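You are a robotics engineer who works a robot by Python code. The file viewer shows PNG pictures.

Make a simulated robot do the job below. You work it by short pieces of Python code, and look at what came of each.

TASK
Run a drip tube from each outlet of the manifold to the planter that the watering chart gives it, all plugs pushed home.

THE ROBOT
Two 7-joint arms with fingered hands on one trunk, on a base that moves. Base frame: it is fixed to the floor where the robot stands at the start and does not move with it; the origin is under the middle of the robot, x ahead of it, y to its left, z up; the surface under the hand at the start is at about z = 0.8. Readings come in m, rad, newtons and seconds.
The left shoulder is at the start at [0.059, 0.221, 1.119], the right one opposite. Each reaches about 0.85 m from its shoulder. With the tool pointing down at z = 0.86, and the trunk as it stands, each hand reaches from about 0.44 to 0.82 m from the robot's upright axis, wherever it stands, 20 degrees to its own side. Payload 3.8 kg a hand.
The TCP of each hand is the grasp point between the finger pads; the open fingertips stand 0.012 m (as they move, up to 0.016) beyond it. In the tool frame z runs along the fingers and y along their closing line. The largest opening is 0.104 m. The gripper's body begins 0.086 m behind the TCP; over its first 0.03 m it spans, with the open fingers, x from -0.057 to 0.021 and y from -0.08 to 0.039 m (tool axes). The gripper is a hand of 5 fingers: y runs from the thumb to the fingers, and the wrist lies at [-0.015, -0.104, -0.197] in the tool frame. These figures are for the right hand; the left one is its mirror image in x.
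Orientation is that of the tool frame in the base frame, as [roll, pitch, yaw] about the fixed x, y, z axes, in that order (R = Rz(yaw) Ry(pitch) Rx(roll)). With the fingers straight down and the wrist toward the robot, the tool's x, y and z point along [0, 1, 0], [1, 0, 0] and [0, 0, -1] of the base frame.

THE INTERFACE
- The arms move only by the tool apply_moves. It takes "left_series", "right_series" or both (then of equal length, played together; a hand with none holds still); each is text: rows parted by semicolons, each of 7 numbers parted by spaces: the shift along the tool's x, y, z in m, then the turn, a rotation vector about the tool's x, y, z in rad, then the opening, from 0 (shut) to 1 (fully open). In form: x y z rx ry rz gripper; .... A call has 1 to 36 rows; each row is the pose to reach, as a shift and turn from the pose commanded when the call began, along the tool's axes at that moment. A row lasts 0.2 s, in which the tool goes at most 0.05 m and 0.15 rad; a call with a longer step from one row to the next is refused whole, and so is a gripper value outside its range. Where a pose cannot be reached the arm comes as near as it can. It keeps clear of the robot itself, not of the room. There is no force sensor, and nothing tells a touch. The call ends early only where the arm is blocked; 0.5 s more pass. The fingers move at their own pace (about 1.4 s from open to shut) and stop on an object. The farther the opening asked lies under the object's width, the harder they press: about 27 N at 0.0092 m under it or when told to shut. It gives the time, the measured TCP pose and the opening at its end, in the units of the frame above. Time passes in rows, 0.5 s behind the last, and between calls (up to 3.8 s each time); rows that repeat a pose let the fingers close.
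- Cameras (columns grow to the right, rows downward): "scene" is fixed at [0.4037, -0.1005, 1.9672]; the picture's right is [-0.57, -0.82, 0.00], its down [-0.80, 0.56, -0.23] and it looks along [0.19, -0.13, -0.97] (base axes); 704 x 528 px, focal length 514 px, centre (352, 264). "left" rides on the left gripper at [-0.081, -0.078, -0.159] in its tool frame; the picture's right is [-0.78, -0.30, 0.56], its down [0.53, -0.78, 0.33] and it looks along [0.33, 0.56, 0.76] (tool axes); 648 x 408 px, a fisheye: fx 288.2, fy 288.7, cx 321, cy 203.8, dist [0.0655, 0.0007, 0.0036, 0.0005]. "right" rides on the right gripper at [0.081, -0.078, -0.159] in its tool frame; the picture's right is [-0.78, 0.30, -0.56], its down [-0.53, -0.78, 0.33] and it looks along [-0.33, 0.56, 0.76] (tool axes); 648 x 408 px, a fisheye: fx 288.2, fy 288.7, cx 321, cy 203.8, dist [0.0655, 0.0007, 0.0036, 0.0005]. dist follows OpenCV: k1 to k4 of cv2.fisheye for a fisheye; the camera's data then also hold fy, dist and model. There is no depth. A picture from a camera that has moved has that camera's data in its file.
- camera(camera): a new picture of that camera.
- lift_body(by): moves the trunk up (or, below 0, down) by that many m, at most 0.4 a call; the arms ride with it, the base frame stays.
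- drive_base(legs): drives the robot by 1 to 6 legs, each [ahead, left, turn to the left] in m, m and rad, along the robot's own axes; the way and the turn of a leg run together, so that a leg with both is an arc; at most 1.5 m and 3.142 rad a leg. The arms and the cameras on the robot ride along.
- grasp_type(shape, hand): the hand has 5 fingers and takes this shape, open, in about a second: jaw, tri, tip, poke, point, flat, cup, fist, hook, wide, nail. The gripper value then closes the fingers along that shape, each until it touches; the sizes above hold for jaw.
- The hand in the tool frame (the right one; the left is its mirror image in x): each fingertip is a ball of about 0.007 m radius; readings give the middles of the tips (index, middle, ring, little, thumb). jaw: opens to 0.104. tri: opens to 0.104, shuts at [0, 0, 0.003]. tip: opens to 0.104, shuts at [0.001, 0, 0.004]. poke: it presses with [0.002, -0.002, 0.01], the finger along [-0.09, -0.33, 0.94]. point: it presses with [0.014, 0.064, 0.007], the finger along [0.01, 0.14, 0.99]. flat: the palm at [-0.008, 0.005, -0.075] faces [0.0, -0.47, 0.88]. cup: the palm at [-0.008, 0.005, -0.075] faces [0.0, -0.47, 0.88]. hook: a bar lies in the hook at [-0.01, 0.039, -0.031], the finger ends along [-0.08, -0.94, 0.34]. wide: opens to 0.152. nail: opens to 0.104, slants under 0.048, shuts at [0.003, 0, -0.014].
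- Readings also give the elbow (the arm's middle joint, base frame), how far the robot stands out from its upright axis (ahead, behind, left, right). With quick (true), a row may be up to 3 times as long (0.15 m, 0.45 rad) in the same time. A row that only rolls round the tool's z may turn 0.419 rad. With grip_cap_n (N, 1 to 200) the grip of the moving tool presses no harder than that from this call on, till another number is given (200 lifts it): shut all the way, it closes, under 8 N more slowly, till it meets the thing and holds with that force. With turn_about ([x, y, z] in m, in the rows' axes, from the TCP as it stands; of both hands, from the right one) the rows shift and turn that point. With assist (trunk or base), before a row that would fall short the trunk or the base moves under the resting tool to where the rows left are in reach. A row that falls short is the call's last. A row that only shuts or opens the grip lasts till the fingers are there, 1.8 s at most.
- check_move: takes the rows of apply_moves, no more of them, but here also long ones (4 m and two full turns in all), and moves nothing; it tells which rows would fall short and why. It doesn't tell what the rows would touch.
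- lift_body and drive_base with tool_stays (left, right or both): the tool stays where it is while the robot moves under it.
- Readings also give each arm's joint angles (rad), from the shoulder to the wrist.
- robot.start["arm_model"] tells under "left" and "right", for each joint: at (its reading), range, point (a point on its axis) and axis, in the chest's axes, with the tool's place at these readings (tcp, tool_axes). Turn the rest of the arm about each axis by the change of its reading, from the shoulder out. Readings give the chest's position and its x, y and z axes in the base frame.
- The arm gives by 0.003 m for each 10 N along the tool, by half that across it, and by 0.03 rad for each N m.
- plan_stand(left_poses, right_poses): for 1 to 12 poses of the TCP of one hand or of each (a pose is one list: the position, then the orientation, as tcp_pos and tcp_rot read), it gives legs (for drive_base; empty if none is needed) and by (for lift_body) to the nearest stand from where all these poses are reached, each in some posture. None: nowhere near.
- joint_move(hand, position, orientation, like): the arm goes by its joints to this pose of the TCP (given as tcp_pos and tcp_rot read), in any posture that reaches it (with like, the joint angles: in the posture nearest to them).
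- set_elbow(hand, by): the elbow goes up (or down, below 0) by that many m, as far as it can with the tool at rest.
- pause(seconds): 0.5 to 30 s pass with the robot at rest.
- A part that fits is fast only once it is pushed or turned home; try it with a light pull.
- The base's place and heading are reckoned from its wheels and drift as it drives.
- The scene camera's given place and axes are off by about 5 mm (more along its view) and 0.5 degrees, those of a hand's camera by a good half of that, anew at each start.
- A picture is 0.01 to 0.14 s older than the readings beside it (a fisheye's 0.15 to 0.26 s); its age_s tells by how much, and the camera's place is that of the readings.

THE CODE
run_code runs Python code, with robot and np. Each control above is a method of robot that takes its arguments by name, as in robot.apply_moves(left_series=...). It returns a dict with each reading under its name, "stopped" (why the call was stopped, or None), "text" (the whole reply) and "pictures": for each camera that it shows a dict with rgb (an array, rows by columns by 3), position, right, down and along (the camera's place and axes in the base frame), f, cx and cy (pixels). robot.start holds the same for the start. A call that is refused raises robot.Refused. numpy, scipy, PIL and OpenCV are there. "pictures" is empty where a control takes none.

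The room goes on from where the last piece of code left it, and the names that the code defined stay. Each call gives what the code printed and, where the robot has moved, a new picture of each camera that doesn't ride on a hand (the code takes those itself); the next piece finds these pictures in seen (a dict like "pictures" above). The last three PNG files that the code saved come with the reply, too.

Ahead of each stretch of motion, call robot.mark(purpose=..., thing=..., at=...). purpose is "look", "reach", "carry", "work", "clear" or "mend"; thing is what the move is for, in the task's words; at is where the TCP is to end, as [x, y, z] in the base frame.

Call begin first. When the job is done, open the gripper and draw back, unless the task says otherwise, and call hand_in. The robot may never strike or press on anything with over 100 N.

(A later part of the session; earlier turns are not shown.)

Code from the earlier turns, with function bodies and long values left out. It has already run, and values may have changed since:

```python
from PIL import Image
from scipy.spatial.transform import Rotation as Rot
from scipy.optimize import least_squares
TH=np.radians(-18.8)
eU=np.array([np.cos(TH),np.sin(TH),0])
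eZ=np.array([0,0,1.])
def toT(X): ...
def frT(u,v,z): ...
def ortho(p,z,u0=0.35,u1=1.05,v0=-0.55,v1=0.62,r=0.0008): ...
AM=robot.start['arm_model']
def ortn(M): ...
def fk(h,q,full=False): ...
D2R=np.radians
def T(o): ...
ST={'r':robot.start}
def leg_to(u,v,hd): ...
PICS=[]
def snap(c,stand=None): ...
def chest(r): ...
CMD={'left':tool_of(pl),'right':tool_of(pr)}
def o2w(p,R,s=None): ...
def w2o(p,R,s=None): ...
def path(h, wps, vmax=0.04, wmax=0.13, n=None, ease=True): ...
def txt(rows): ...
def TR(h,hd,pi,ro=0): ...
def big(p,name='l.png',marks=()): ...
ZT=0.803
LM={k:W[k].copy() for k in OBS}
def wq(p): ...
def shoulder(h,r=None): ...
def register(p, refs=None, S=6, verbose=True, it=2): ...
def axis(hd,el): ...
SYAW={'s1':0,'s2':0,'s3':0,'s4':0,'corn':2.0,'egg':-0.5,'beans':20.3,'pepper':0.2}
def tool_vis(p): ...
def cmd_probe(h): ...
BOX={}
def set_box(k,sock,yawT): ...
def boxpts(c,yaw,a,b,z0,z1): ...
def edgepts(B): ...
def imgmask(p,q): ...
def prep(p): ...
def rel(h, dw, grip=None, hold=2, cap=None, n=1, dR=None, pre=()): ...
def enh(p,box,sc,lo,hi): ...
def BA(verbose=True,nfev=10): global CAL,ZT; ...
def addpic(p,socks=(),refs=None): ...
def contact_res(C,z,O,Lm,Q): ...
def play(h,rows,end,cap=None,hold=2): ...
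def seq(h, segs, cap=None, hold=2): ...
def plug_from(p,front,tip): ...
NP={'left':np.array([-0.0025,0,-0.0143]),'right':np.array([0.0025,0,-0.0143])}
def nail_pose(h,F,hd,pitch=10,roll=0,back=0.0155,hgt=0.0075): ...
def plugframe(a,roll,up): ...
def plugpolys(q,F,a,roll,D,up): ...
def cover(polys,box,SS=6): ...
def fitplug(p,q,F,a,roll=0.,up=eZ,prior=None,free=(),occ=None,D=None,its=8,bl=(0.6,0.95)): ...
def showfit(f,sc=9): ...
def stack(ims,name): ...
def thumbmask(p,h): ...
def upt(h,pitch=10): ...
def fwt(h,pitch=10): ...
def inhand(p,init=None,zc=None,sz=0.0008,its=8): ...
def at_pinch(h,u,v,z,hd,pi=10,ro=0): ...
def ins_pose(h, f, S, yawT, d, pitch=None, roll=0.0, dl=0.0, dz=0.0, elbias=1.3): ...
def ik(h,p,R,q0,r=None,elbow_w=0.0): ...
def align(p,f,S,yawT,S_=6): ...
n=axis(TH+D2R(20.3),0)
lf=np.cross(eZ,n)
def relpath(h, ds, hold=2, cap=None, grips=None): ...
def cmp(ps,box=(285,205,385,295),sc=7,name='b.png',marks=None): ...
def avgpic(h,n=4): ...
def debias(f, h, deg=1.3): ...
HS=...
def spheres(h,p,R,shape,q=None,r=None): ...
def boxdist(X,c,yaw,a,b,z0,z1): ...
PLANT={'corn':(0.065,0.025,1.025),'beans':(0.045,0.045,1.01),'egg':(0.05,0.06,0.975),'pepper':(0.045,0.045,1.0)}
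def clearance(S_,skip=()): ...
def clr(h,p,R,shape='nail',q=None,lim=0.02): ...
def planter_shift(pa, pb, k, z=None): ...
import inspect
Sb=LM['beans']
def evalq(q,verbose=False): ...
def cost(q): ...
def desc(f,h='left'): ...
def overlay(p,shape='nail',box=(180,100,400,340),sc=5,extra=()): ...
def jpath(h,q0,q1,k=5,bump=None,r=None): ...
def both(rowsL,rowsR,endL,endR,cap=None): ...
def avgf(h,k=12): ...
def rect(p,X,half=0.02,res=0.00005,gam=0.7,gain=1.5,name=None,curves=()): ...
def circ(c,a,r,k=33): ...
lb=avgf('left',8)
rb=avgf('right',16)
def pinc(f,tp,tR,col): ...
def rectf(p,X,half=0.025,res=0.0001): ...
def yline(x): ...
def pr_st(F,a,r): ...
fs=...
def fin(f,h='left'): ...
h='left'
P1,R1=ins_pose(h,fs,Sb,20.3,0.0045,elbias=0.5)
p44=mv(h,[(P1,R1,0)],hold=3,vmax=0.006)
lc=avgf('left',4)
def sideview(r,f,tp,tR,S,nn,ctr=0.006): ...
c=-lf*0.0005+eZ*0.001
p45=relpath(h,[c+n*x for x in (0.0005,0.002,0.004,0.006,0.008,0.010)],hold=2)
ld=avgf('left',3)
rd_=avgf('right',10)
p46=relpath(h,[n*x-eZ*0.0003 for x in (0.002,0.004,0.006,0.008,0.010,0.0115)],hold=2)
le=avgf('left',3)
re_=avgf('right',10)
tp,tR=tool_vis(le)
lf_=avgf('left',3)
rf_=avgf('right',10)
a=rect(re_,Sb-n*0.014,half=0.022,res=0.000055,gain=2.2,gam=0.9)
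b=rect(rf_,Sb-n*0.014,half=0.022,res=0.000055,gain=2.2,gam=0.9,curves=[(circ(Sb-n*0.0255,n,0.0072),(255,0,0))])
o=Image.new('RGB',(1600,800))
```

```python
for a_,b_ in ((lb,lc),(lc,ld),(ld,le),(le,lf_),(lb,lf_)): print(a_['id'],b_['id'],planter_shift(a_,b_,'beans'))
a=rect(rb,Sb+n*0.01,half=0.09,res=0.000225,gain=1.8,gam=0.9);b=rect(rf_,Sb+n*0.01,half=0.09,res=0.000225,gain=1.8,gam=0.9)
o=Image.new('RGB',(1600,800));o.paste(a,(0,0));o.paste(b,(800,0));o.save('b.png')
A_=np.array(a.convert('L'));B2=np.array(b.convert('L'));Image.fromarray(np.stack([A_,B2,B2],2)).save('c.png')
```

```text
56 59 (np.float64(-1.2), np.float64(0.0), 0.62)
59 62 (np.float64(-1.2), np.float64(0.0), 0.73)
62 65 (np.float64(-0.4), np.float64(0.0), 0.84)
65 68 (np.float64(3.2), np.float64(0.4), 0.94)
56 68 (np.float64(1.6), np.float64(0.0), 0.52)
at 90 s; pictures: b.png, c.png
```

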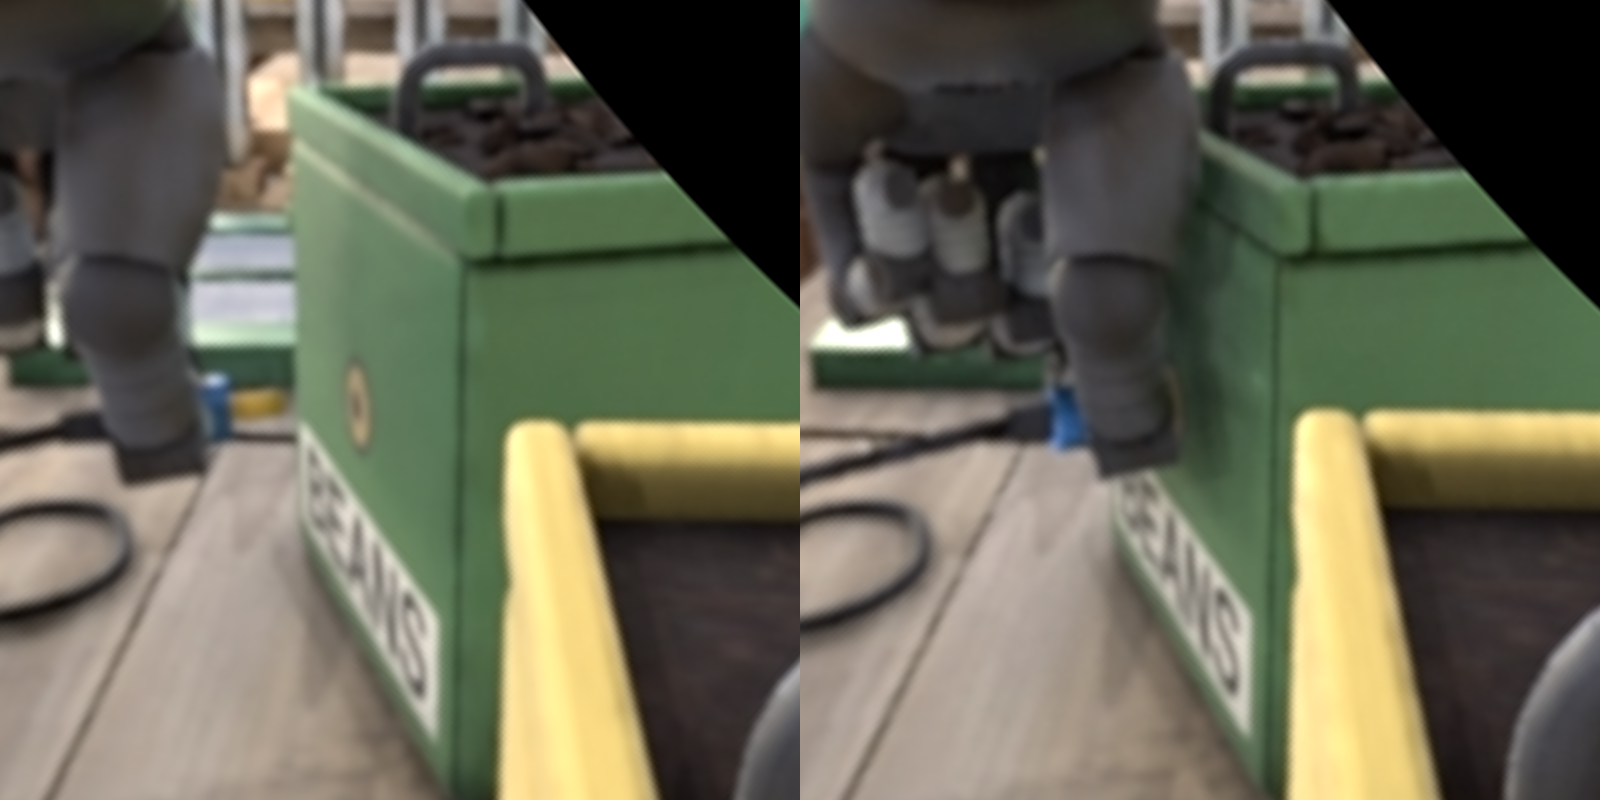

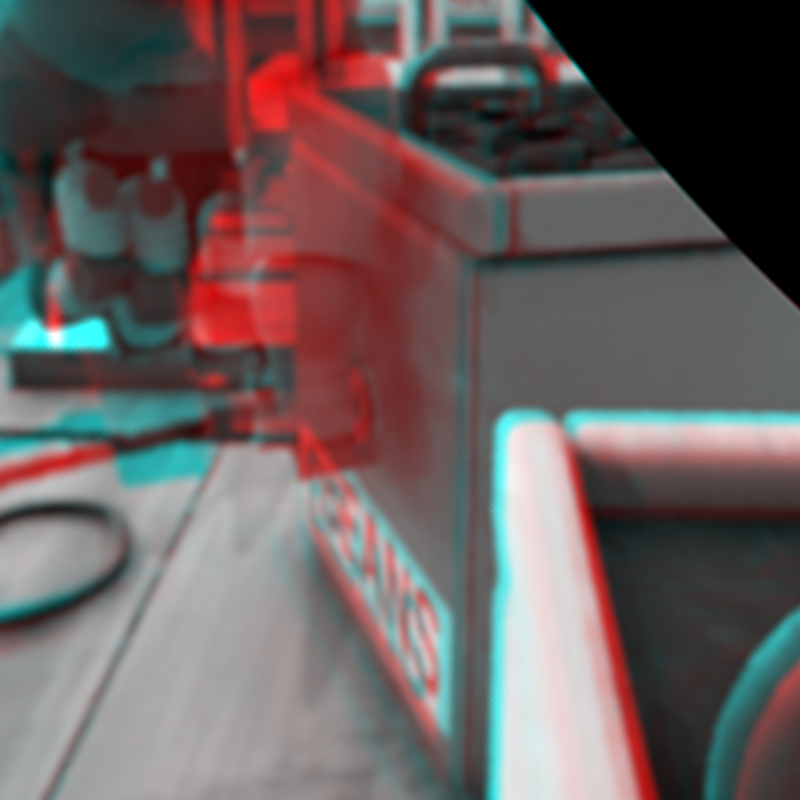

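```python
print({k:robot.start[k] for k in ('chest position','chest axes','stands out','trunk travel left (down, up)','left_joint angles')})
print('q7 axis in tool',[np.round(ortn(np.array(AM[h]['tool_axes']).T).T@np.array(AM[h]['axis'][6]),3) for h in ('left','right')])
print(PLANT,[ (p['id'],p['cam']) for p in PICS][:30] if isinstance(PICS,list) else [(k,p['cam']) for k,p in PICS.items()][:30])
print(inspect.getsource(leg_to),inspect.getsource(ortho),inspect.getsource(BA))
ims=[Image.fromarray(PICS[i]['rgb']) for i in (0,1,3,4) if PICS[i]['cam']!='scene']
o=Image.new('RGB',(1296,816))
for i,im in enumerate(ims): o.paste(im,((i%2)*648,(i//2)*408))
o.save('b.png')
```

```text
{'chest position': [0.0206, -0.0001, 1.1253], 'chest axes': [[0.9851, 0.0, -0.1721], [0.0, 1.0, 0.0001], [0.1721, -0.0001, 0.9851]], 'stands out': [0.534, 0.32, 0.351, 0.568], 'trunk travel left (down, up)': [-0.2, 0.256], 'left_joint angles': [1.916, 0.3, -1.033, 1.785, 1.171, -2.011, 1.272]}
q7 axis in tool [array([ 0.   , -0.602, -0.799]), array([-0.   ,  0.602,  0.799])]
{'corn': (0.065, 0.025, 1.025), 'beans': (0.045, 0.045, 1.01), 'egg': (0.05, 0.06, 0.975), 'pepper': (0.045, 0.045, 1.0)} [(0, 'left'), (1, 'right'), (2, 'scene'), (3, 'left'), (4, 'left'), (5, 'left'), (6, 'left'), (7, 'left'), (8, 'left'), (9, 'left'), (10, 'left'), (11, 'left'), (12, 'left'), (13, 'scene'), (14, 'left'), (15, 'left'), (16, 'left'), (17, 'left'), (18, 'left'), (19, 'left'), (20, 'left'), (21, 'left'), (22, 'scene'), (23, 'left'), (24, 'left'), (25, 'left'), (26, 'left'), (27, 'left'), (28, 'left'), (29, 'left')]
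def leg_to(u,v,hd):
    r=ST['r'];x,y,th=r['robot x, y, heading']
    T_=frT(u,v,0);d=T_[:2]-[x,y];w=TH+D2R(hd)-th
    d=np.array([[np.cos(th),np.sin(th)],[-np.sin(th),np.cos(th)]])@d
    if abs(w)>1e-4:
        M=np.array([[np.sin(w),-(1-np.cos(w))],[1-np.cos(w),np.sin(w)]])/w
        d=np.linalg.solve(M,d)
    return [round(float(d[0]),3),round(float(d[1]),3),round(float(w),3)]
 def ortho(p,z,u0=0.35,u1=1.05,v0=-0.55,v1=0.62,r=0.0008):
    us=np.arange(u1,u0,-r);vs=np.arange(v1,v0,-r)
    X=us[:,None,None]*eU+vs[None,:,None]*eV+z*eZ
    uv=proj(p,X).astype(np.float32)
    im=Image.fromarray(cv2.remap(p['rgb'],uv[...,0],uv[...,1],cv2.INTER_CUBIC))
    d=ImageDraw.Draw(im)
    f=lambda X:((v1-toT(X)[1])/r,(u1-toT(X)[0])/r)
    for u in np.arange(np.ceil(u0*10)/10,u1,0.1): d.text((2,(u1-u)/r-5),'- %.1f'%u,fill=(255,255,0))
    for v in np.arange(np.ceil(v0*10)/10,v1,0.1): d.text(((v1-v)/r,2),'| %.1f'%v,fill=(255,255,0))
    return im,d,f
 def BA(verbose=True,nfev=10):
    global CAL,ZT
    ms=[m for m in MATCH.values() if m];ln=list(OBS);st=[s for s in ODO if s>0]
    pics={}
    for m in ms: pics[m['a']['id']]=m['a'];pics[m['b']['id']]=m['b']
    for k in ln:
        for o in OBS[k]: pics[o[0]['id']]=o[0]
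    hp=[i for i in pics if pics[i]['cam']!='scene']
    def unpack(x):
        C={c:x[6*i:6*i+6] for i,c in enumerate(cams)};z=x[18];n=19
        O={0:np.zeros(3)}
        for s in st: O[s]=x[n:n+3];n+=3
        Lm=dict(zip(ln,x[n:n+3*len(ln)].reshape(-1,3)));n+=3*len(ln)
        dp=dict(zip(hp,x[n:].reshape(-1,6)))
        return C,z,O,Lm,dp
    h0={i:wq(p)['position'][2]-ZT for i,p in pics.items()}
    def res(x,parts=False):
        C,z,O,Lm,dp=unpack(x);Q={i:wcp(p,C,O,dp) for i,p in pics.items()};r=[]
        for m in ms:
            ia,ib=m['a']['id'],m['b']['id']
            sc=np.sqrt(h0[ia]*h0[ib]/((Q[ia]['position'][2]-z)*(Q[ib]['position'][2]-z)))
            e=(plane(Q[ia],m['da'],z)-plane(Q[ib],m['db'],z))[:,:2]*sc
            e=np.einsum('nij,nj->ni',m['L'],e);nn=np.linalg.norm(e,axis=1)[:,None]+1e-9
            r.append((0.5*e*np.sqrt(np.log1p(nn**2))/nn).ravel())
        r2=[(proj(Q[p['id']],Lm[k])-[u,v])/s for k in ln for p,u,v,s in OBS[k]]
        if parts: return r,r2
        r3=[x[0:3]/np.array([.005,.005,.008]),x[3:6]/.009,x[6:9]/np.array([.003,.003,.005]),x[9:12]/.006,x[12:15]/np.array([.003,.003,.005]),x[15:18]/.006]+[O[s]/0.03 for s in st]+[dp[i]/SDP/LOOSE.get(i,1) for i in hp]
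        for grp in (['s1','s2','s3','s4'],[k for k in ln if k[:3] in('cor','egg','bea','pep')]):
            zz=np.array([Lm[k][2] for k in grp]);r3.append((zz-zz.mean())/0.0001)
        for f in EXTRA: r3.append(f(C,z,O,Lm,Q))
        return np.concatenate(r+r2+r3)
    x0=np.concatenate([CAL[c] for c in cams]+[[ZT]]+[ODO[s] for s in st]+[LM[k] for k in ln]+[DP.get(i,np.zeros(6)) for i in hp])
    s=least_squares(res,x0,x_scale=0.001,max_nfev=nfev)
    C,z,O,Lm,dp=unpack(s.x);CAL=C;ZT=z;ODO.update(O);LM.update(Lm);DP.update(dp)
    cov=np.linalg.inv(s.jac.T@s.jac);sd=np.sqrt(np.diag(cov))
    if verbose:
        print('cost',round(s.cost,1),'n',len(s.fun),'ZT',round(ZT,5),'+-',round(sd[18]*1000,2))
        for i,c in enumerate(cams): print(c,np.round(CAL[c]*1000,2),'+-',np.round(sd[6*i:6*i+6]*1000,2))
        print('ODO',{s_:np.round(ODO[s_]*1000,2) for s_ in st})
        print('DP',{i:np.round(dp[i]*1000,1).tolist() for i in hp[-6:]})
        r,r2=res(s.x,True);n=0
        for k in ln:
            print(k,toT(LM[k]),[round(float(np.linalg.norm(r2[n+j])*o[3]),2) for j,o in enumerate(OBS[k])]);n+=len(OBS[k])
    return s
at 90 s; pictures: b.png
```

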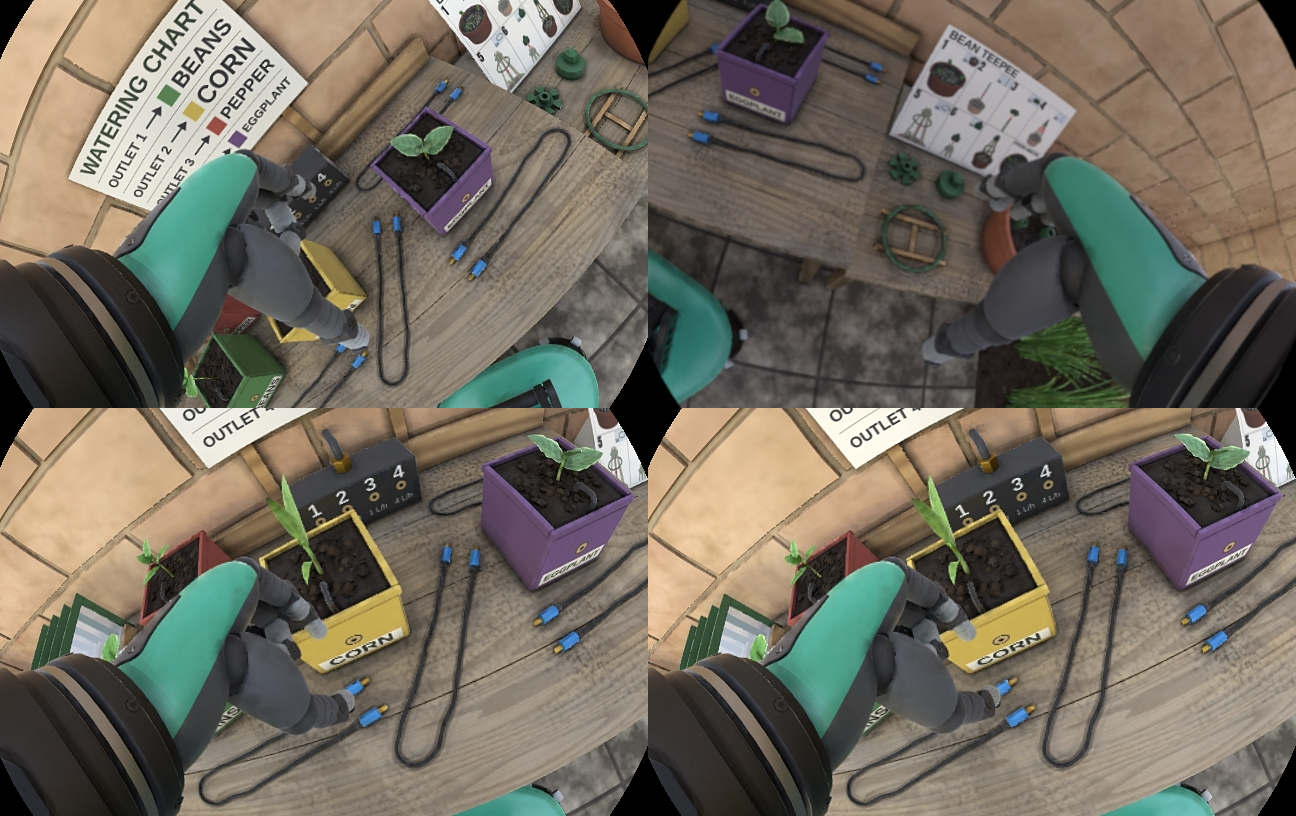

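```python
def fake(u,v,hd,L):
    t=L/0.13;loc=np.array([0.0206-0.0403*t,0,1.1253+0.1332*t]);pit=D2R(9.9-7.5*t);Rz=Rot.from_rotvec([0,0,TH+D2R(hd)]).as_matrix()
    c=frT(u,v,0)+Rz@loc;Rc=Rz@Rot.from_rotvec([0,pit,0]).as_matrix();c,Rc=w2o(c,Rc)
    return {'chest position':c,'chest axes':Rc.T}
def ikm(h,p,R,r=None,q0=None,tries=3):
    # posture with the best room to the joints' ends
    rg=np.array(AM[h]['range']);c,Rc=chest(r or ST['r']);pw,Rw=w2o(p,R);pc=Rc.T@(pw-c);Rt=Rc.T@Rw;best=None
    seeds=[q0] if q0 is not None else [np.array([1.2,0.6,-1.0,1.6,1.0,-1.5,x]) for x in (0.,1.3,2.4)][:tries]
    for s0 in seeds:
        def res(q):
            P_,R_=fk(h,q);m=np.minimum(q-rg[:,0],rg[:,1]-q)
            return np.r_[(P_-pc)*300,Rot.from_matrix(Rt.T@R_).as_rotvec()*60,np.exp(-m/0.15),(q-s0)*0.03]
        s=least_squares(res,np.clip(s0,rg[:,0]+.01,rg[:,1]-.01),max_nfev=40)
        m=np.minimum(s.x-rg[:,0],rg[:,1]-s.x);er=np.linalg.norm(s.fun[:6]);sc=m.min()-er
        if best is None or sc>best[0]: best=(sc,s.x,int(m.argmin())+1)
    return best
def wristd(h,p,R,r=None):
    w=np.array([0.015 if h=='left' else -0.015,-0.104,-0.197]);return np.linalg.norm(toT(p+R@w)-shoulder(h,r))
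BOX0={k:(v[0].copy(),v[1]) for k,v in BOX.items()}
Sb1=Sb+n*0.003;set_box('beans',Sb1.copy(),20.3)
HS['wide']=np.array([[0.006,0.083,-0.014,0.007],[-0.011,0.083,-0.013,0.007],[-0.028,0.083,-0.017,0.007],[-0.043,0.078,-0.033,0.007],[0,-0.083,-0.014,0.008],[0.008,0.068,-0.05,0.01],[-0.04,0.06,-0.058,0.01],[0,-0.072,-0.045,0.012],[0,-0.05,-0.07,0.018]])
for L in (0.13,0.06,0.0):
    r=fake(0.115,0.10,-15,L);print('L',L,shoulder('left',r),shoulder('right',r))
    for nm,h_,pose in [('pep0 pi%d'%pi,'left',at_pinch('left',0.815,0.475,0.86,-90,pi,ro)) for pi,ro in ((15,0),(25,0),(25,-10))]+[('pep1','left',at_pinch('left',0.79,0.412,0.86,-65,20,0))]+\
       [('corn %s pi%d'%(h_,pi),h_,(frT(0.6288+0.02,0.141,0.866)-TR(h_,2,pi)@[0,0,-0.014],TR(h_,2,pi))) for h_ in('left','right') for pi in (50,65,80)]:
        sc,q,j=ikm(h_,*pose,r=r);o=clearance(spheres(h_,*pose,'wide' if 'corn' in nm else 'nail',q,r))
        print('  ',nm,round(sc,2),j,np.round(q,2),round(wristd(h_,*pose,r),3),{k:(round(v.min()*1000),int(v.argmin())) for k,v in o.items() if v.min()<0.02})
```

```text
L 0.13 [0.1915 0.3085 1.257 ] [ 0.0771 -0.1186  1.257 ]
   pep0 pi15 0.55 4 [ 0.81  0.81 -0.52  0.58  1.42 -0.77 -0.33] 0.611 {'beans_plant': (12, 20), 'pepper': (7, 0)}
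   pep0 pi25 -0.85 4 [ 0.98  0.7  -0.36  0.21  1.52 -0.87 -0.64] 0.628 {'pepper': (7, 0)}
   pep0 pi25 0.48 4 [ 0.71  0.75 -0.2   0.52  1.62 -0.77 -0.68] 0.615 {'beans_plant': (-8, 20), 'pepper': (7, 0)}
   pep1 1.2 4 [ 0.46  0.92 -0.48  1.23  0.73 -0.72  0.96] 0.541 {'beans': (-10, 5), 'beans_plant': (-50, 18), 'pepper': (-43, 0), 'pepper_plant': (-4, 11)}
   corn left pi50 0.36 2 [ 0.25 -0.04 -0.51  1.45 -0.97 -1.62  2.62] 0.505 {'corn': (-7, 5), 'corn_plant': (12, 9)}
   corn left pi65 0.12 7 [ 0.14 -0.15 -0.41  1.37 -1.33 -1.41  2.86] 0.517 {'corn': (-2, 7)}
   corn left pi80 -1.74 7 [ 0.13 -0.16 -0.4   1.25 -1.57 -1.36  3.16] 0.543 {'corn': (0, 7), 'table': (17, 11)}
   corn right pi50 -1.81 2 [ 0.83 -0.53 -1.47  0.56 -0.26 -1.47  2.97] 0.62 {'corn': (-7, 5), 'corn_plant': (12, 9)}
   corn right pi65 -2.98 2 [ 0.6  -0.54 -1.14  0.55 -0.93 -1.36  3.12] 0.626 {'corn': (-3, 7)}
   corn right pi80 -8.61 7 [ 0.43 -0.52 -0.89  0.62 -1.44 -1.25  3.24] 0.645 {'corn': (0, 7), 'table': (17, 11)}
L 0.06 [0.2123 0.3029 1.1825] [ 0.0979 -0.1242  1.1825]
   pep0 pi15 0.97 4 [ 0.75  1.07 -0.55  1.01  1.43 -0.84 -0.03] 0.572 {'beans_plant': (12, 20), 'pepper': (7, 0)}
   pep0 pi25 0.83 4 [ 0.72  0.98 -0.36  0.87  1.54 -0.93 -0.19] 0.588 {'pepper': (7, 0)}
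   pep0 pi25 0.97 4 [ 0.5   0.92 -0.07  1.    1.5  -0.82 -0.29] 0.573 {'beans_plant': (-8, 20), 'pepper': (7, 0)}
   pep1 1.02 4 [ 1.    1.31 -1.19  1.5   0.93 -0.66  1.29] 0.496 {'beans': (-10, 5), 'beans_plant': (-50, 18), 'pepper': (-43, 0), 'pepper_plant': (-4, 11)}
   corn left pi50 0.3 6 [ 0.25 -0.09 -0.47  1.72 -1.07 -1.71  2.39] 0.45 {'corn': (-7, 5), 'corn_plant': (12, 9)}
   corn left pi65 0.33 7 [ 0.19 -0.04 -0.53  1.68 -1.22 -1.6   2.67] 0.458 {'corn': (-2, 7)}
   corn left pi80 -0.05 7 [ 0.11 -0.12 -0.46  1.58 -1.53 -1.42  2.96] 0.48 {'corn': (0, 7), 'table': (17, 11)}
   corn right pi50 -0.17 2 [ 0.95 -0.4  -1.44  0.96 -0.22 -1.75  2.86] 0.579 {'corn': (-7, 5), 'corn_plant': (12, 9)}
   corn right pi65 -0.24 2 [ 0.71 -0.41 -1.29  0.94 -0.75 -1.62  2.95] 0.58 {'corn': (-3, 7)}
   corn right pi80 -1.61 7 [ 0.5  -0.47 -1.05  0.85 -1.32 -1.43  3.13] 0.595 {'corn': (0, 7), 'table': (17, 11)}
L 0.0 [0.23   0.2982 1.1187] [ 0.1155 -0.1289  1.1187]
   pep0 pi15 1.15 6 [ 0.87  1.27 -0.68  1.21  1.55 -0.86  0.1 ] 0.545 {'beans_plant': (12, 20), 'pepper': (7, 0)}
   pep0 pi25 1.02 6 [ 0.68  1.13 -0.29  1.1   1.57 -0.98 -0.03] 0.561 {'pepper': (7, 0)}
   pep0 pi25 1.18 4 [ 0.43  1.11 -0.06  1.22  1.58 -0.82 -0.11] 0.543 {'beans_plant': (-8, 20), 'pepper': (7, 0)}
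   pep1 0.86 4 [ 1.01  1.43 -1.03  1.65  1.02 -0.78  1.24] 0.464 {'beans': (-10, 5), 'beans_plant': (-50, 18), 'pepper': (-43, 0), 'pepper_plant': (-4, 11)}
   corn left pi50 0.23 6 [ 0.29 -0.16 -0.46  1.91 -1.17 -1.77  2.2 ] 0.408 {'corn': (-7, 5), 'corn_plant': (12, 9)}
   corn left pi65 0.34 6 [ 0.23 -0.06 -0.54  1.89 -1.26 -1.66  2.48] 0.412 {'corn': (-2, 7)}
   corn left pi80 0.23 7 [ 0.17 -0.03 -0.56  1.81 -1.45 -1.54  2.77] 0.43 {'corn': (0, 7), 'table': (16, 24)}
   corn right pi50 -0.06 2 [ 1.07 -0.36 -1.4   1.18 -0.2  -1.93  2.77] 0.549 {'corn': (-7, 5), 'corn_plant': (12, 9)}
   corn right pi65 -0.03 2 [ 0.86 -0.35 -1.34  1.19 -0.64 -1.81  2.84] 0.547 {'corn': (-3, 7)}
   corn right pi80 -0.18 2 [ 0.64 -0.39 -1.22  1.12 -1.12 -1.61  2.98] 0.558 {'corn': (0, 7), 'table': (17, 11)}
at 90 s; pictures: none, as the robot has not moved
```

```python
s0=wq(PICS[13]);s0['rgb']=PICS[13]['rgb'];print(s0.keys())
sN=snap('scene');q_=wq(sN);q_['rgb']=sN['rgb']
a,d,f=ortho(s0,1.0,0.5,1.0,-0.3,0.6,0.0006);a.save('b.png')
b,d,f=ortho(s0,0.929,0.5,1.0,-0.3,0.6,0.0006)
for k,(c,y) in BOX0.items():
    nn=axis(y,0);ll=np.cross(eZ,nn);P_=[f(c+nn*i*0.0685+ll*j*0.0715) for i,j in((1,1),(1,-1),(-1,-1),(-1,1),(1,1))];d.line(P_,fill=(255,255,255))
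b.save('c.png')
c_,d,f=ortho(s0,ZT,0.38,1.0,-0.45,0.6,0.0007);c_.save('d.png')
```

```text
dict_keys(['position', 'right', 'down', 'along', 'f', 'cx', 'cy', 'age_s', 'rgb', 'cam', 'stand', 'read', 'id'])
at 90 s; pictures: b.png, c.png, d.png
```

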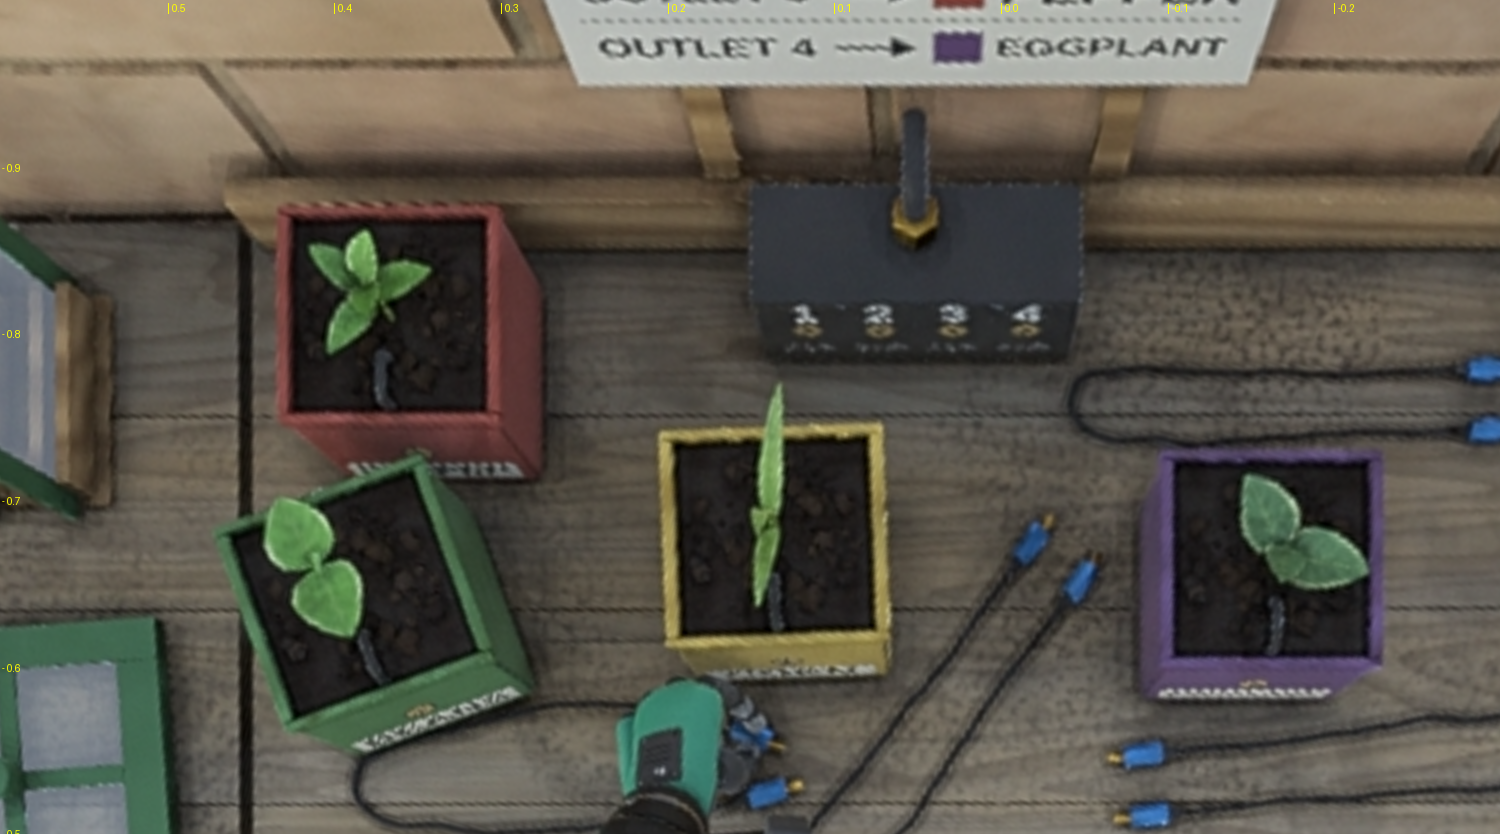

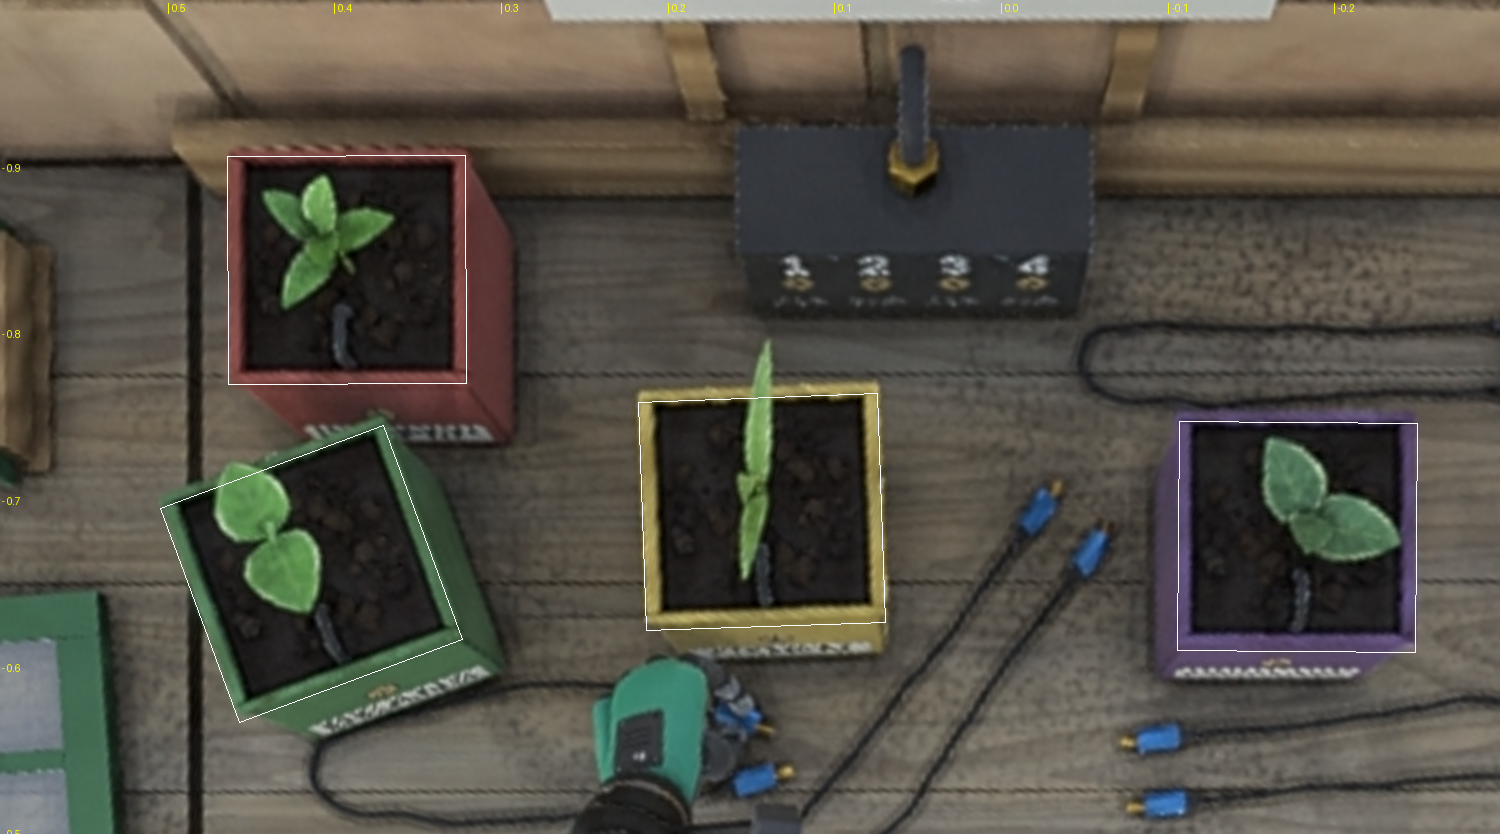

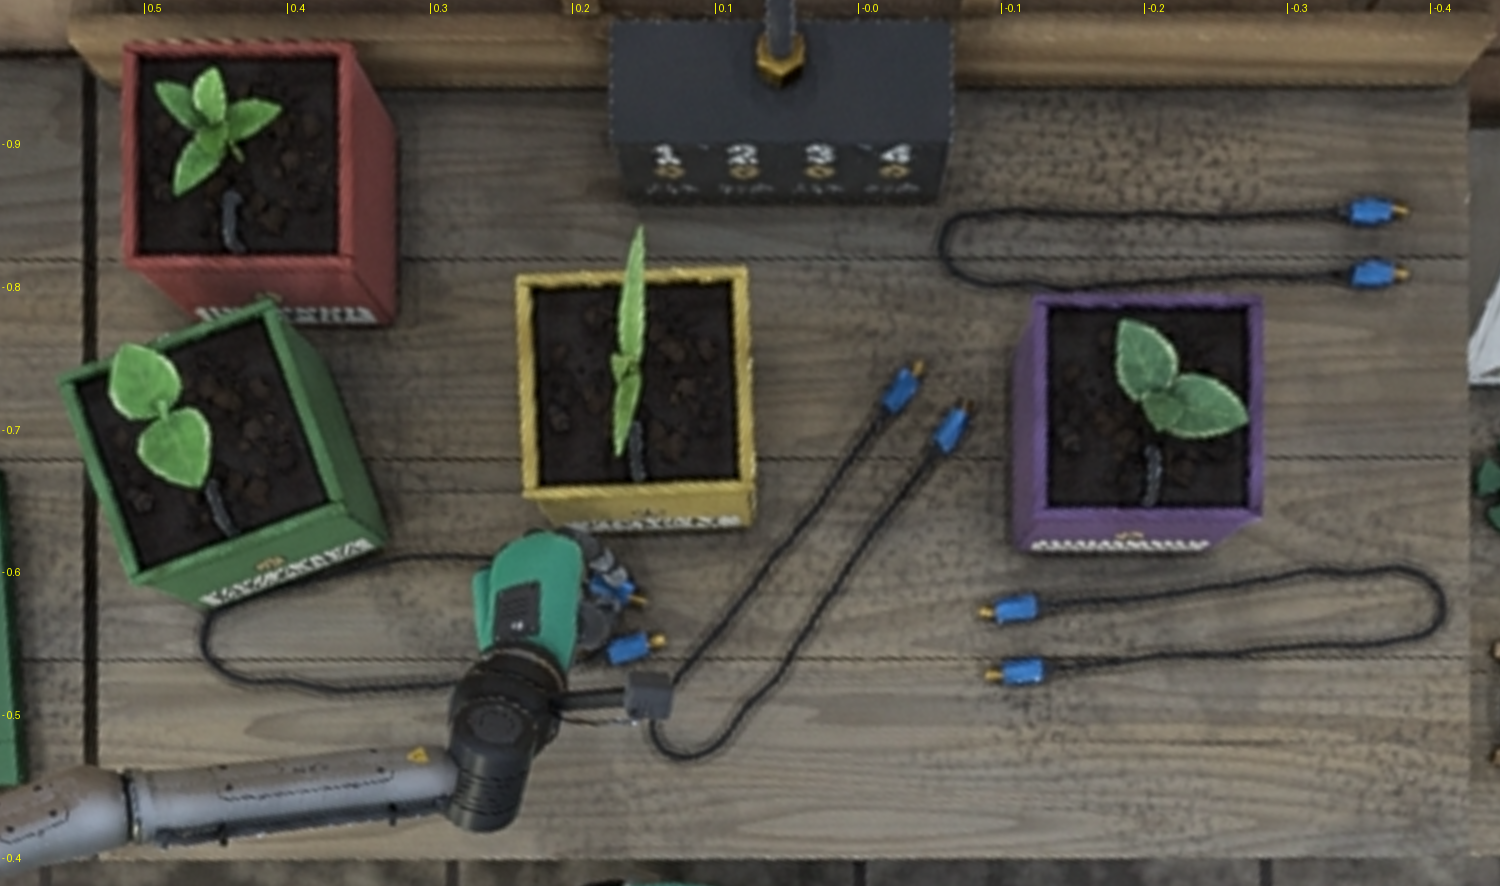

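```python
def set_box(k,sock,yawT):
    nn=axis(TH+D2R(yawT),0);c=np.array(sock)+nn*0.068;c[2]=ZT;BOX[k]=(c,TH+D2R(yawT))
SOCK={k:LM[k].copy() for k in ('s1','s2','s3','s4','corn','egg','beans')};SOCK['pepper']=frT(0.774,0.3915,0.866);SYAW['pepper']=0.2
print(SYAW)
for k in BOX: set_box(k,SOCK[k],SYAW[k])
BOX0={k:(v[0].copy(),v[1]) for k,v in BOX.items()}
SOCK['beans']=Sb1.copy();set_box('beans',Sb1,20.3)
PLANT={'beans':(0.048,0.03,1.01),'pepper':(0.042,0.04,1.0),'corn':(0.075,0.012,1.022),'egg':(0.04,0.05,0.975)}
def clearance(S_,skip=()):
    X=S_[:,:3];o={}
    for k,(c,y) in BOX.items():
        o[k]=np.minimum(boxdist(X,c,y,0.067,0.067,ZT,ZT+0.12),boxdist(X,c,y,0.071,0.071,ZT+0.112,ZT+0.126))-S_[:,3]
        a,b,t=PLANT[k];o[k+'_plant']=boxdist(X,c,y,a,b,ZT+0.12,t)-S_[:,3]
    o['manifold']=boxdist(X,frT(0.8955,0.0523,0),TH,0.037,0.11,ZT,ZT+0.097)-S_[:,3]
    o['pipe']=boxdist(X,frT(0.93,0.052,0),TH,0.035,0.014,ZT,0.96)-S_[:,3]
    o['wall']=0.94-X@eU-S_[:,3];o['table']=np.where(X@eU>0.36,X[:,2]-ZT-S_[:,3],1)
    for k in SEATED:
        nn=axis(TH+D2R(SYAW[k]),0);s=((SOCK[k]-X)@nn).clip(0.007,0.036);o['plug_'+k]=np.linalg.norm(X-(SOCK[k]-s[:,None]*nn),axis=1)-0.0075-S_[:,3]
    return {k:v for k,v in o.items() if k not in skip}
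SEATED=['beans']
def loc(k,f,l,z):
    nn=axis(TH+D2R(SYAW[k]),0);X=SOCK[k]+nn*f+np.cross(eZ,nn)*l;X[2]=z;return X
def pin_at(h,X,hd,pi=10,ro=0): R=TR(h,hd,pi,ro);return (np.array(X)-R@NP[h],R)
def sim(h,wps,shape='nail',lim=0.015,every=1,r=None,**k):
    rows,(PP,RR)=path(h,wps,**k);q=np.array(ST['r'][h+'_joint angles']);print('rows',len(rows),robot.check_move(**{h+'_series':txt(rows[:36])})['text'].split('\n')[0][:260])
    for i,(p_,R_) in enumerate(zip(PP,RR)):
        pw,Rw=o2w(p_,R_);q,er=ik(h,pw,Rw,q,r)
        if i%every==0 or i==len(PP)-1: print(i,np.round(toT(pw+Rw@NP[h]),3),np.round(q,2),round(er,2),clr(h,pw,Rw,shape,q,lim))
h='left'
Rtest=TR(h,0,0,20);print('roll +20: wrist at',toT(Rtest@np.array([0.015,-0.104,-0.197])))
print('now pinch',(lambda c:toT(c[0]+c[1]@NP[h]))(o2w(*CMD[h])))
ro=-20
wA=[pin_at(h,loc('beans',-0.024,-0.002,0.866),18,4)+(0.24,),pin_at(h,loc('beans',-0.04,-0.012,0.895),16,5,ro*0.2)+(0.24,),pin_at(h,loc('beans',-0.04,-0.085,0.895),12,5,ro*0.6)+(0.1,),
    pin_at(h,loc('beans',0.0,-0.135,0.865),10,5,ro)+(0.,),pin_at(h,loc('beans',0.062,-0.132,0.828),10,5,ro)+(0.,)]
sim(h,wA,vmax=0.025,lim=0.02)
```

```text
{'s1': 0, 's2': 0, 's3': 0, 's4': 0, 'corn': 2.0, 'egg': -0.5, 'beans': 20.3, 'pepper': 0.2}
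roll +20: wrist at [-0.015  -0.0304  0.2207]
now pinch [0.5789 0.3888 0.8618]
rows 13 every row is in reach
0 [0.575 0.379 0.869] [ 0.72  1.06 -1.09  1.77  0.83 -1.94  2.82] 0.0 {'beans': (9.7, 11), 'plug_beans': (0.0, 0)}
1 [0.568 0.373 0.887] [ 0.75  1.06 -1.1   1.83  0.83 -2.01  2.84] 0.0 {'beans': (17.6, 2), 'plug_beans': (8.0, 0)}
2 [0.565 0.363 0.895] [ 0.94  1.06 -1.33  1.85  0.91 -2.01  2.91] 0.0 {'plug_beans': (14.3, 0)}
3 [0.57  0.343 0.895] [ 1.11  0.99 -1.53  1.8   0.98 -2.01  2.96] 0.0 {'plug_beans': (18.9, 0)}
4 [0.58  0.318 0.895] [ 1.24  0.87 -1.69  1.72  1.05 -2.01  2.99] 0.0 {'corn_plant': (7.5, 19)}
5 [0.591 0.297 0.895] [ 1.31  0.76 -1.79  1.62  1.1  -2.01  3.  ] 0.0 {'corn_plant': (-11.6, 19), 'beans': (19.0, 2)}
6 [0.608 0.282 0.888] [ 1.33  0.65 -1.83  1.48  1.11 -2.01  2.96] 0.0 {'corn': (0.4, 16), 'corn_plant': (-32.1, 19), 'beans': (8.6, 2)}
7 [0.629 0.27  0.876] [ 1.31  0.53 -1.85  1.3   1.09 -2.    2.89] 0.0 {'corn': (-22.6, 16), 'corn_plant': (-41.0, 18), 'beans': (6.1, 2)}
8 [0.648 0.265 0.864] [ 1.29  0.43 -1.88  1.12  1.07 -1.97  2.81] 0.0 {'corn': (-25.4, 16), 'corn_plant': (-49.0, 18)}
9 [0.664 0.268 0.853] [ 1.28  0.38 -1.89  0.99  1.05 -1.92  2.75] 0.0 {'corn': (-27.7, 17), 'corn_plant': (-50.8, 18)}
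10 [0.679 0.273 0.844] [ 1.26  0.33 -1.9   0.85  1.04 -1.87  2.68] 0.0 {'corn': (-37.4, 17), 'corn_plant': (-52.0, 18), 'table': (19.1, 4)}
11 [0.692 0.281 0.835] [ 1.23  0.28 -1.91  0.72  1.03 -1.81  2.62] 0.0 {'corn': (-46.0, 17), 'corn_plant': (-50.3, 28), 'table': (10.5, 4)}
12 [0.702 0.29  0.828] [ 1.21  0.23 -1.91  0.59  1.02 -1.76  2.56] 0.0 {'corn': (-47.0, 17), 'corn_plant': (-50.9, 19), 'beans': (17.7, 2), 'table': (3.5, 4)}
at 90 s; pictures: scene
```

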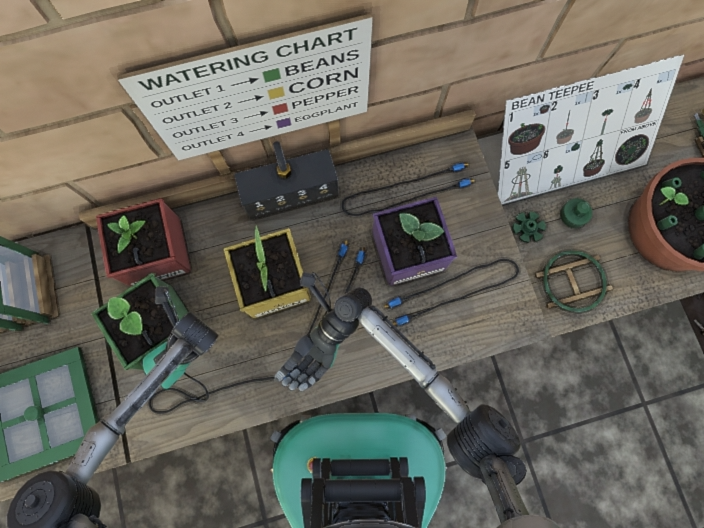

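```python
ro=22
wA=[pin_at(h,loc('beans',-0.024,-0.003,0.868),18,4)+(0.24,),pin_at(h,loc('beans',-0.038,-0.012,0.90),15,5,ro*0.2)+(0.24,),pin_at(h,loc('beans',-0.028,-0.075,0.945),10,5,ro*0.6)+(0.1,),
    pin_at(h,loc('beans',0.03,-0.125,0.935),6,5,ro)+(0.,),pin_at(h,loc('beans',0.066,-0.128,0.885),6,5,ro)+(0.,),pin_at(h,loc('beans',0.068,-0.125,0.832),6,5,ro)+(0.,)]
sim(h,wA,vmax=0.028,lim=0.025)
S_=spheres(h,*wA[-1][:2],'nail');print(np.round(clearance(S_)['beans']*1000),np.round(S_[:,2],3))
```

```text
rows 14 every row is in reach
0 [0.576 0.379 0.871] [ 0.72  1.07 -1.08  1.78  0.84 -1.93  2.81] 0.0 {'beans': (9.2, 11), 'plug_beans': (-0.4, 0)}
1 [0.569 0.373 0.888] [ 0.72  1.12 -1.06  1.88  0.87 -1.92  2.83] 0.0 {'beans': (16.3, 2), 'plug_beans': (7.6, 0)}
2 [0.567 0.363 0.906] [ 0.72  1.15 -1.04  1.95  0.9  -1.92  2.82] 0.0 {'beans': (19.6, 2), 'plug_beans': (21.4, 0)}
3 [0.574 0.346 0.924] [ 0.75  1.15 -1.01  1.97  0.94 -1.93  2.81] 0.0 {'beans': (20.6, 2)}
4 [0.586 0.325 0.94 ] [ 0.79  1.11 -0.98  1.96  0.96 -1.94  2.78] 0.0 {'beans': (19.6, 1)}
5 [0.601 0.309 0.945] [ 0.82  1.07 -0.97  1.92  0.97 -1.92  2.74] 0.0 {'beans': (12.6, 0), 'beans_plant': (24.8, 2)}
6 [0.627 0.296 0.943] [ 0.85  1.02 -0.97  1.83  0.96 -1.87  2.67] 0.0 {'beans': (2.6, 1), 'beans_plant': (12.6, 2)}
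7 [0.656 0.287 0.939] [ 0.88  0.97 -0.96  1.72  0.96 -1.81  2.59] 0.0 {'beans': (2.8, 1)}
8 [0.677 0.286 0.931] [ 0.9   0.93 -0.96  1.62  0.95 -1.75  2.52] 0.0 {'beans': (-3.5, 2)}
9 [0.696 0.29  0.91 ] [ 0.9   0.88 -0.98  1.5   0.92 -1.7   2.46] 0.0 {'beans': (-4.5, 2)}
10 [0.705 0.295 0.886] [ 0.89  0.85 -1.    1.42  0.89 -1.64  2.43] 0.0 {'beans': (-6.9, 12)}
11 [0.705 0.297 0.866] [ 0.87  0.83 -1.01  1.38  0.88 -1.59  2.43] 0.0 {'beans': (-9.0, 13)}
12 [0.706 0.298 0.848] [ 0.86  0.81 -1.02  1.33  0.86 -1.55  2.42] 0.0 {'beans': (-6.0, 13)}
13 [0.706 0.298 0.832] [ 0.84  0.79 -1.03  1.3   0.85 -1.52  2.42] 0.0 {'beans': (-6.5, 13), 'table': (12.2, 0)}
[31. 12. -5. 67. 86. 73. 38. 11.  7.  3. 27.  3. -6. -7. 13.  4. 43. 22. 54. 77. 92. 93.] [0.824 0.828 0.836 0.839 0.854 0.879 0.848 0.837 0.843 0.85  0.858 0.876 0.877 0.88  0.91  0.907 0.907 0.958 1.    1.038 1.011 1.005]
at 90 s; pictures: scene
```

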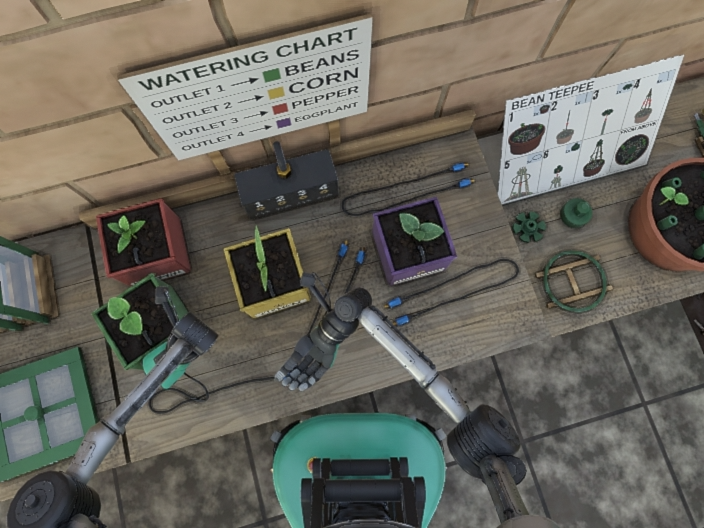

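```python
HS['nail0']=np.array([[0.002,0.008,-0.0143,0.007],[0.003,0.028,-0.022,0.009],[0.005,0.044,-0.036,0.010],[0.002,-0.01,-0.0155,0.007],[0.002,-0.042,-0.022,0.011],[0.002,-0.05,-0.045,0.016],[-0.009,0.002,-0.036,0.009],[-0.009,0.03,-0.033,0.01],[-0.027,0.028,-0.04,0.01],[-0.046,0.024,-0.046,0.011],[-0.03,0.0,-0.045,0.012]])
nb=axis(TH+D2R(20.3),0);lb_=np.cross(eZ,nb);res_=[]
for hd in (20,10,0,-20,-45,-60,-70,-80,-95):
  for pi in (-15,-5,5,15):
    for ro in (-10,0,10,20):
        R=TR(h,hd,pi,ro);S_=spheres(h,np.zeros(3),R,'nail0');ext=S_[:17,:3]@lb_+S_[:17,3];k=ext.argmax()
        cpt=S_[k,:3]+lb_*S_[k,3];low=(S_[:,2]-S_[:,3]).min();zc=max(0.855,ZT+0.012+cpt[2]-low)
        p=loc('beans',0.068,-0.067,zc)-cpt
        o=clearance(spheres(h,p-lb_*0.012,R,'nail0'),skip=('table',));ob=clearance(spheres(h,p,R,'nail0'))['beans'].min()
        m=min((v.min(),kk,int(v.argmin())) for kk,v in o.items() if kk!='beans');res_.append((round(m[0]*1000),m[1:],hd,pi,ro,int(k),round(zc,3),round(ob*1000,1)))
res_.sort(key=lambda x:-x[0])
for x in res_[:25]: print(x)
overlay(lb,'nail0').save('b.png')
```

```text
(27, ('corn', 17), 20, -5, 20, 12, np.float64(0.876), np.float64(-0.0))
(26, ('pepper', 17), 20, -15, 20, 12, np.float64(0.877), np.float64(-0.0))
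(24, ('corn', 5), 20, 5, 20, 2, 0.855, np.float64(-0.0))
(24, ('beans_plant', 19), -70, 15, 0, 15, np.float64(0.89), np.float64(-11.0))
(23, ('corn', 5), 10, -5, 20, 12, np.float64(0.876), np.float64(-0.0))
(23, ('corn_plant', 20), -70, 5, 20, 15, np.float64(0.902), np.float64(-0.0))
(23, ('corn_plant', 20), -95, -5, 20, 15, np.float64(0.909), np.float64(-3.0))
(22, ('beans_plant', 19), -80, 5, 20, 15, np.float64(0.902), np.float64(-2.0))
(21, ('corn', 17), 10, 5, 20, 12, np.float64(0.873), np.float64(-0.0))
(21, ('pepper', 2), -60, 15, 10, 15, np.float64(0.892), np.float64(-3.4))
(21, ('corn_plant', 20), -80, 5, 0, 15, np.float64(0.899), np.float64(-11.7))
(20, ('corn', 17), 20, 15, 20, 2, 0.855, np.float64(-0.0))
(20, ('beans_plant', 19), -60, 15, 20, 15, np.float64(0.894), np.float64(-2.1))
(20, ('beans_plant', 19), -80, 5, 10, 15, np.float64(0.901), np.float64(-7.1))
(20, ('beans_plant', 19), -80, 15, -10, 15, np.float64(0.891), np.float64(-20.2))
(20, ('beans_plant', 19), -95, -5, 10, 15, np.float64(0.908), np.float64(-10.2))
(18, ('corn', 17), 10, 15, 20, 12, np.float64(0.869), np.float64(-0.0))
(18, ('pepper', 8), -70, 15, -10, 15, np.float64(0.891), np.float64(-11.1))
(17, ('corn', 17), 20, -15, 10, 2, 0.855, np.float64(-0.0))
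(17, ('corn_plant', 20), -70, 5, 10, 15, np.float64(0.901), np.float64(-0.9))
(16, ('corn', 5), -20, 5, 20, 13, np.float64(0.876), np.float64(-0.0))
(16, ('corn', 5), -45, 5, 20, 13, np.float64(0.876), np.float64(-0.0))
(16, ('corn', 5), -45, 15, 10, 13, np.float64(0.869), np.float64(-0.0))
(16, ('corn_plant', 20), -60, 5, 20, 13, np.float64(0.876), np.float64(-0.0))
(15, ('pepper', 14), 0, 5, 20, 13, np.float64(0.876), np.float64(-0.0))
at 90 s; pictures: b.png
```

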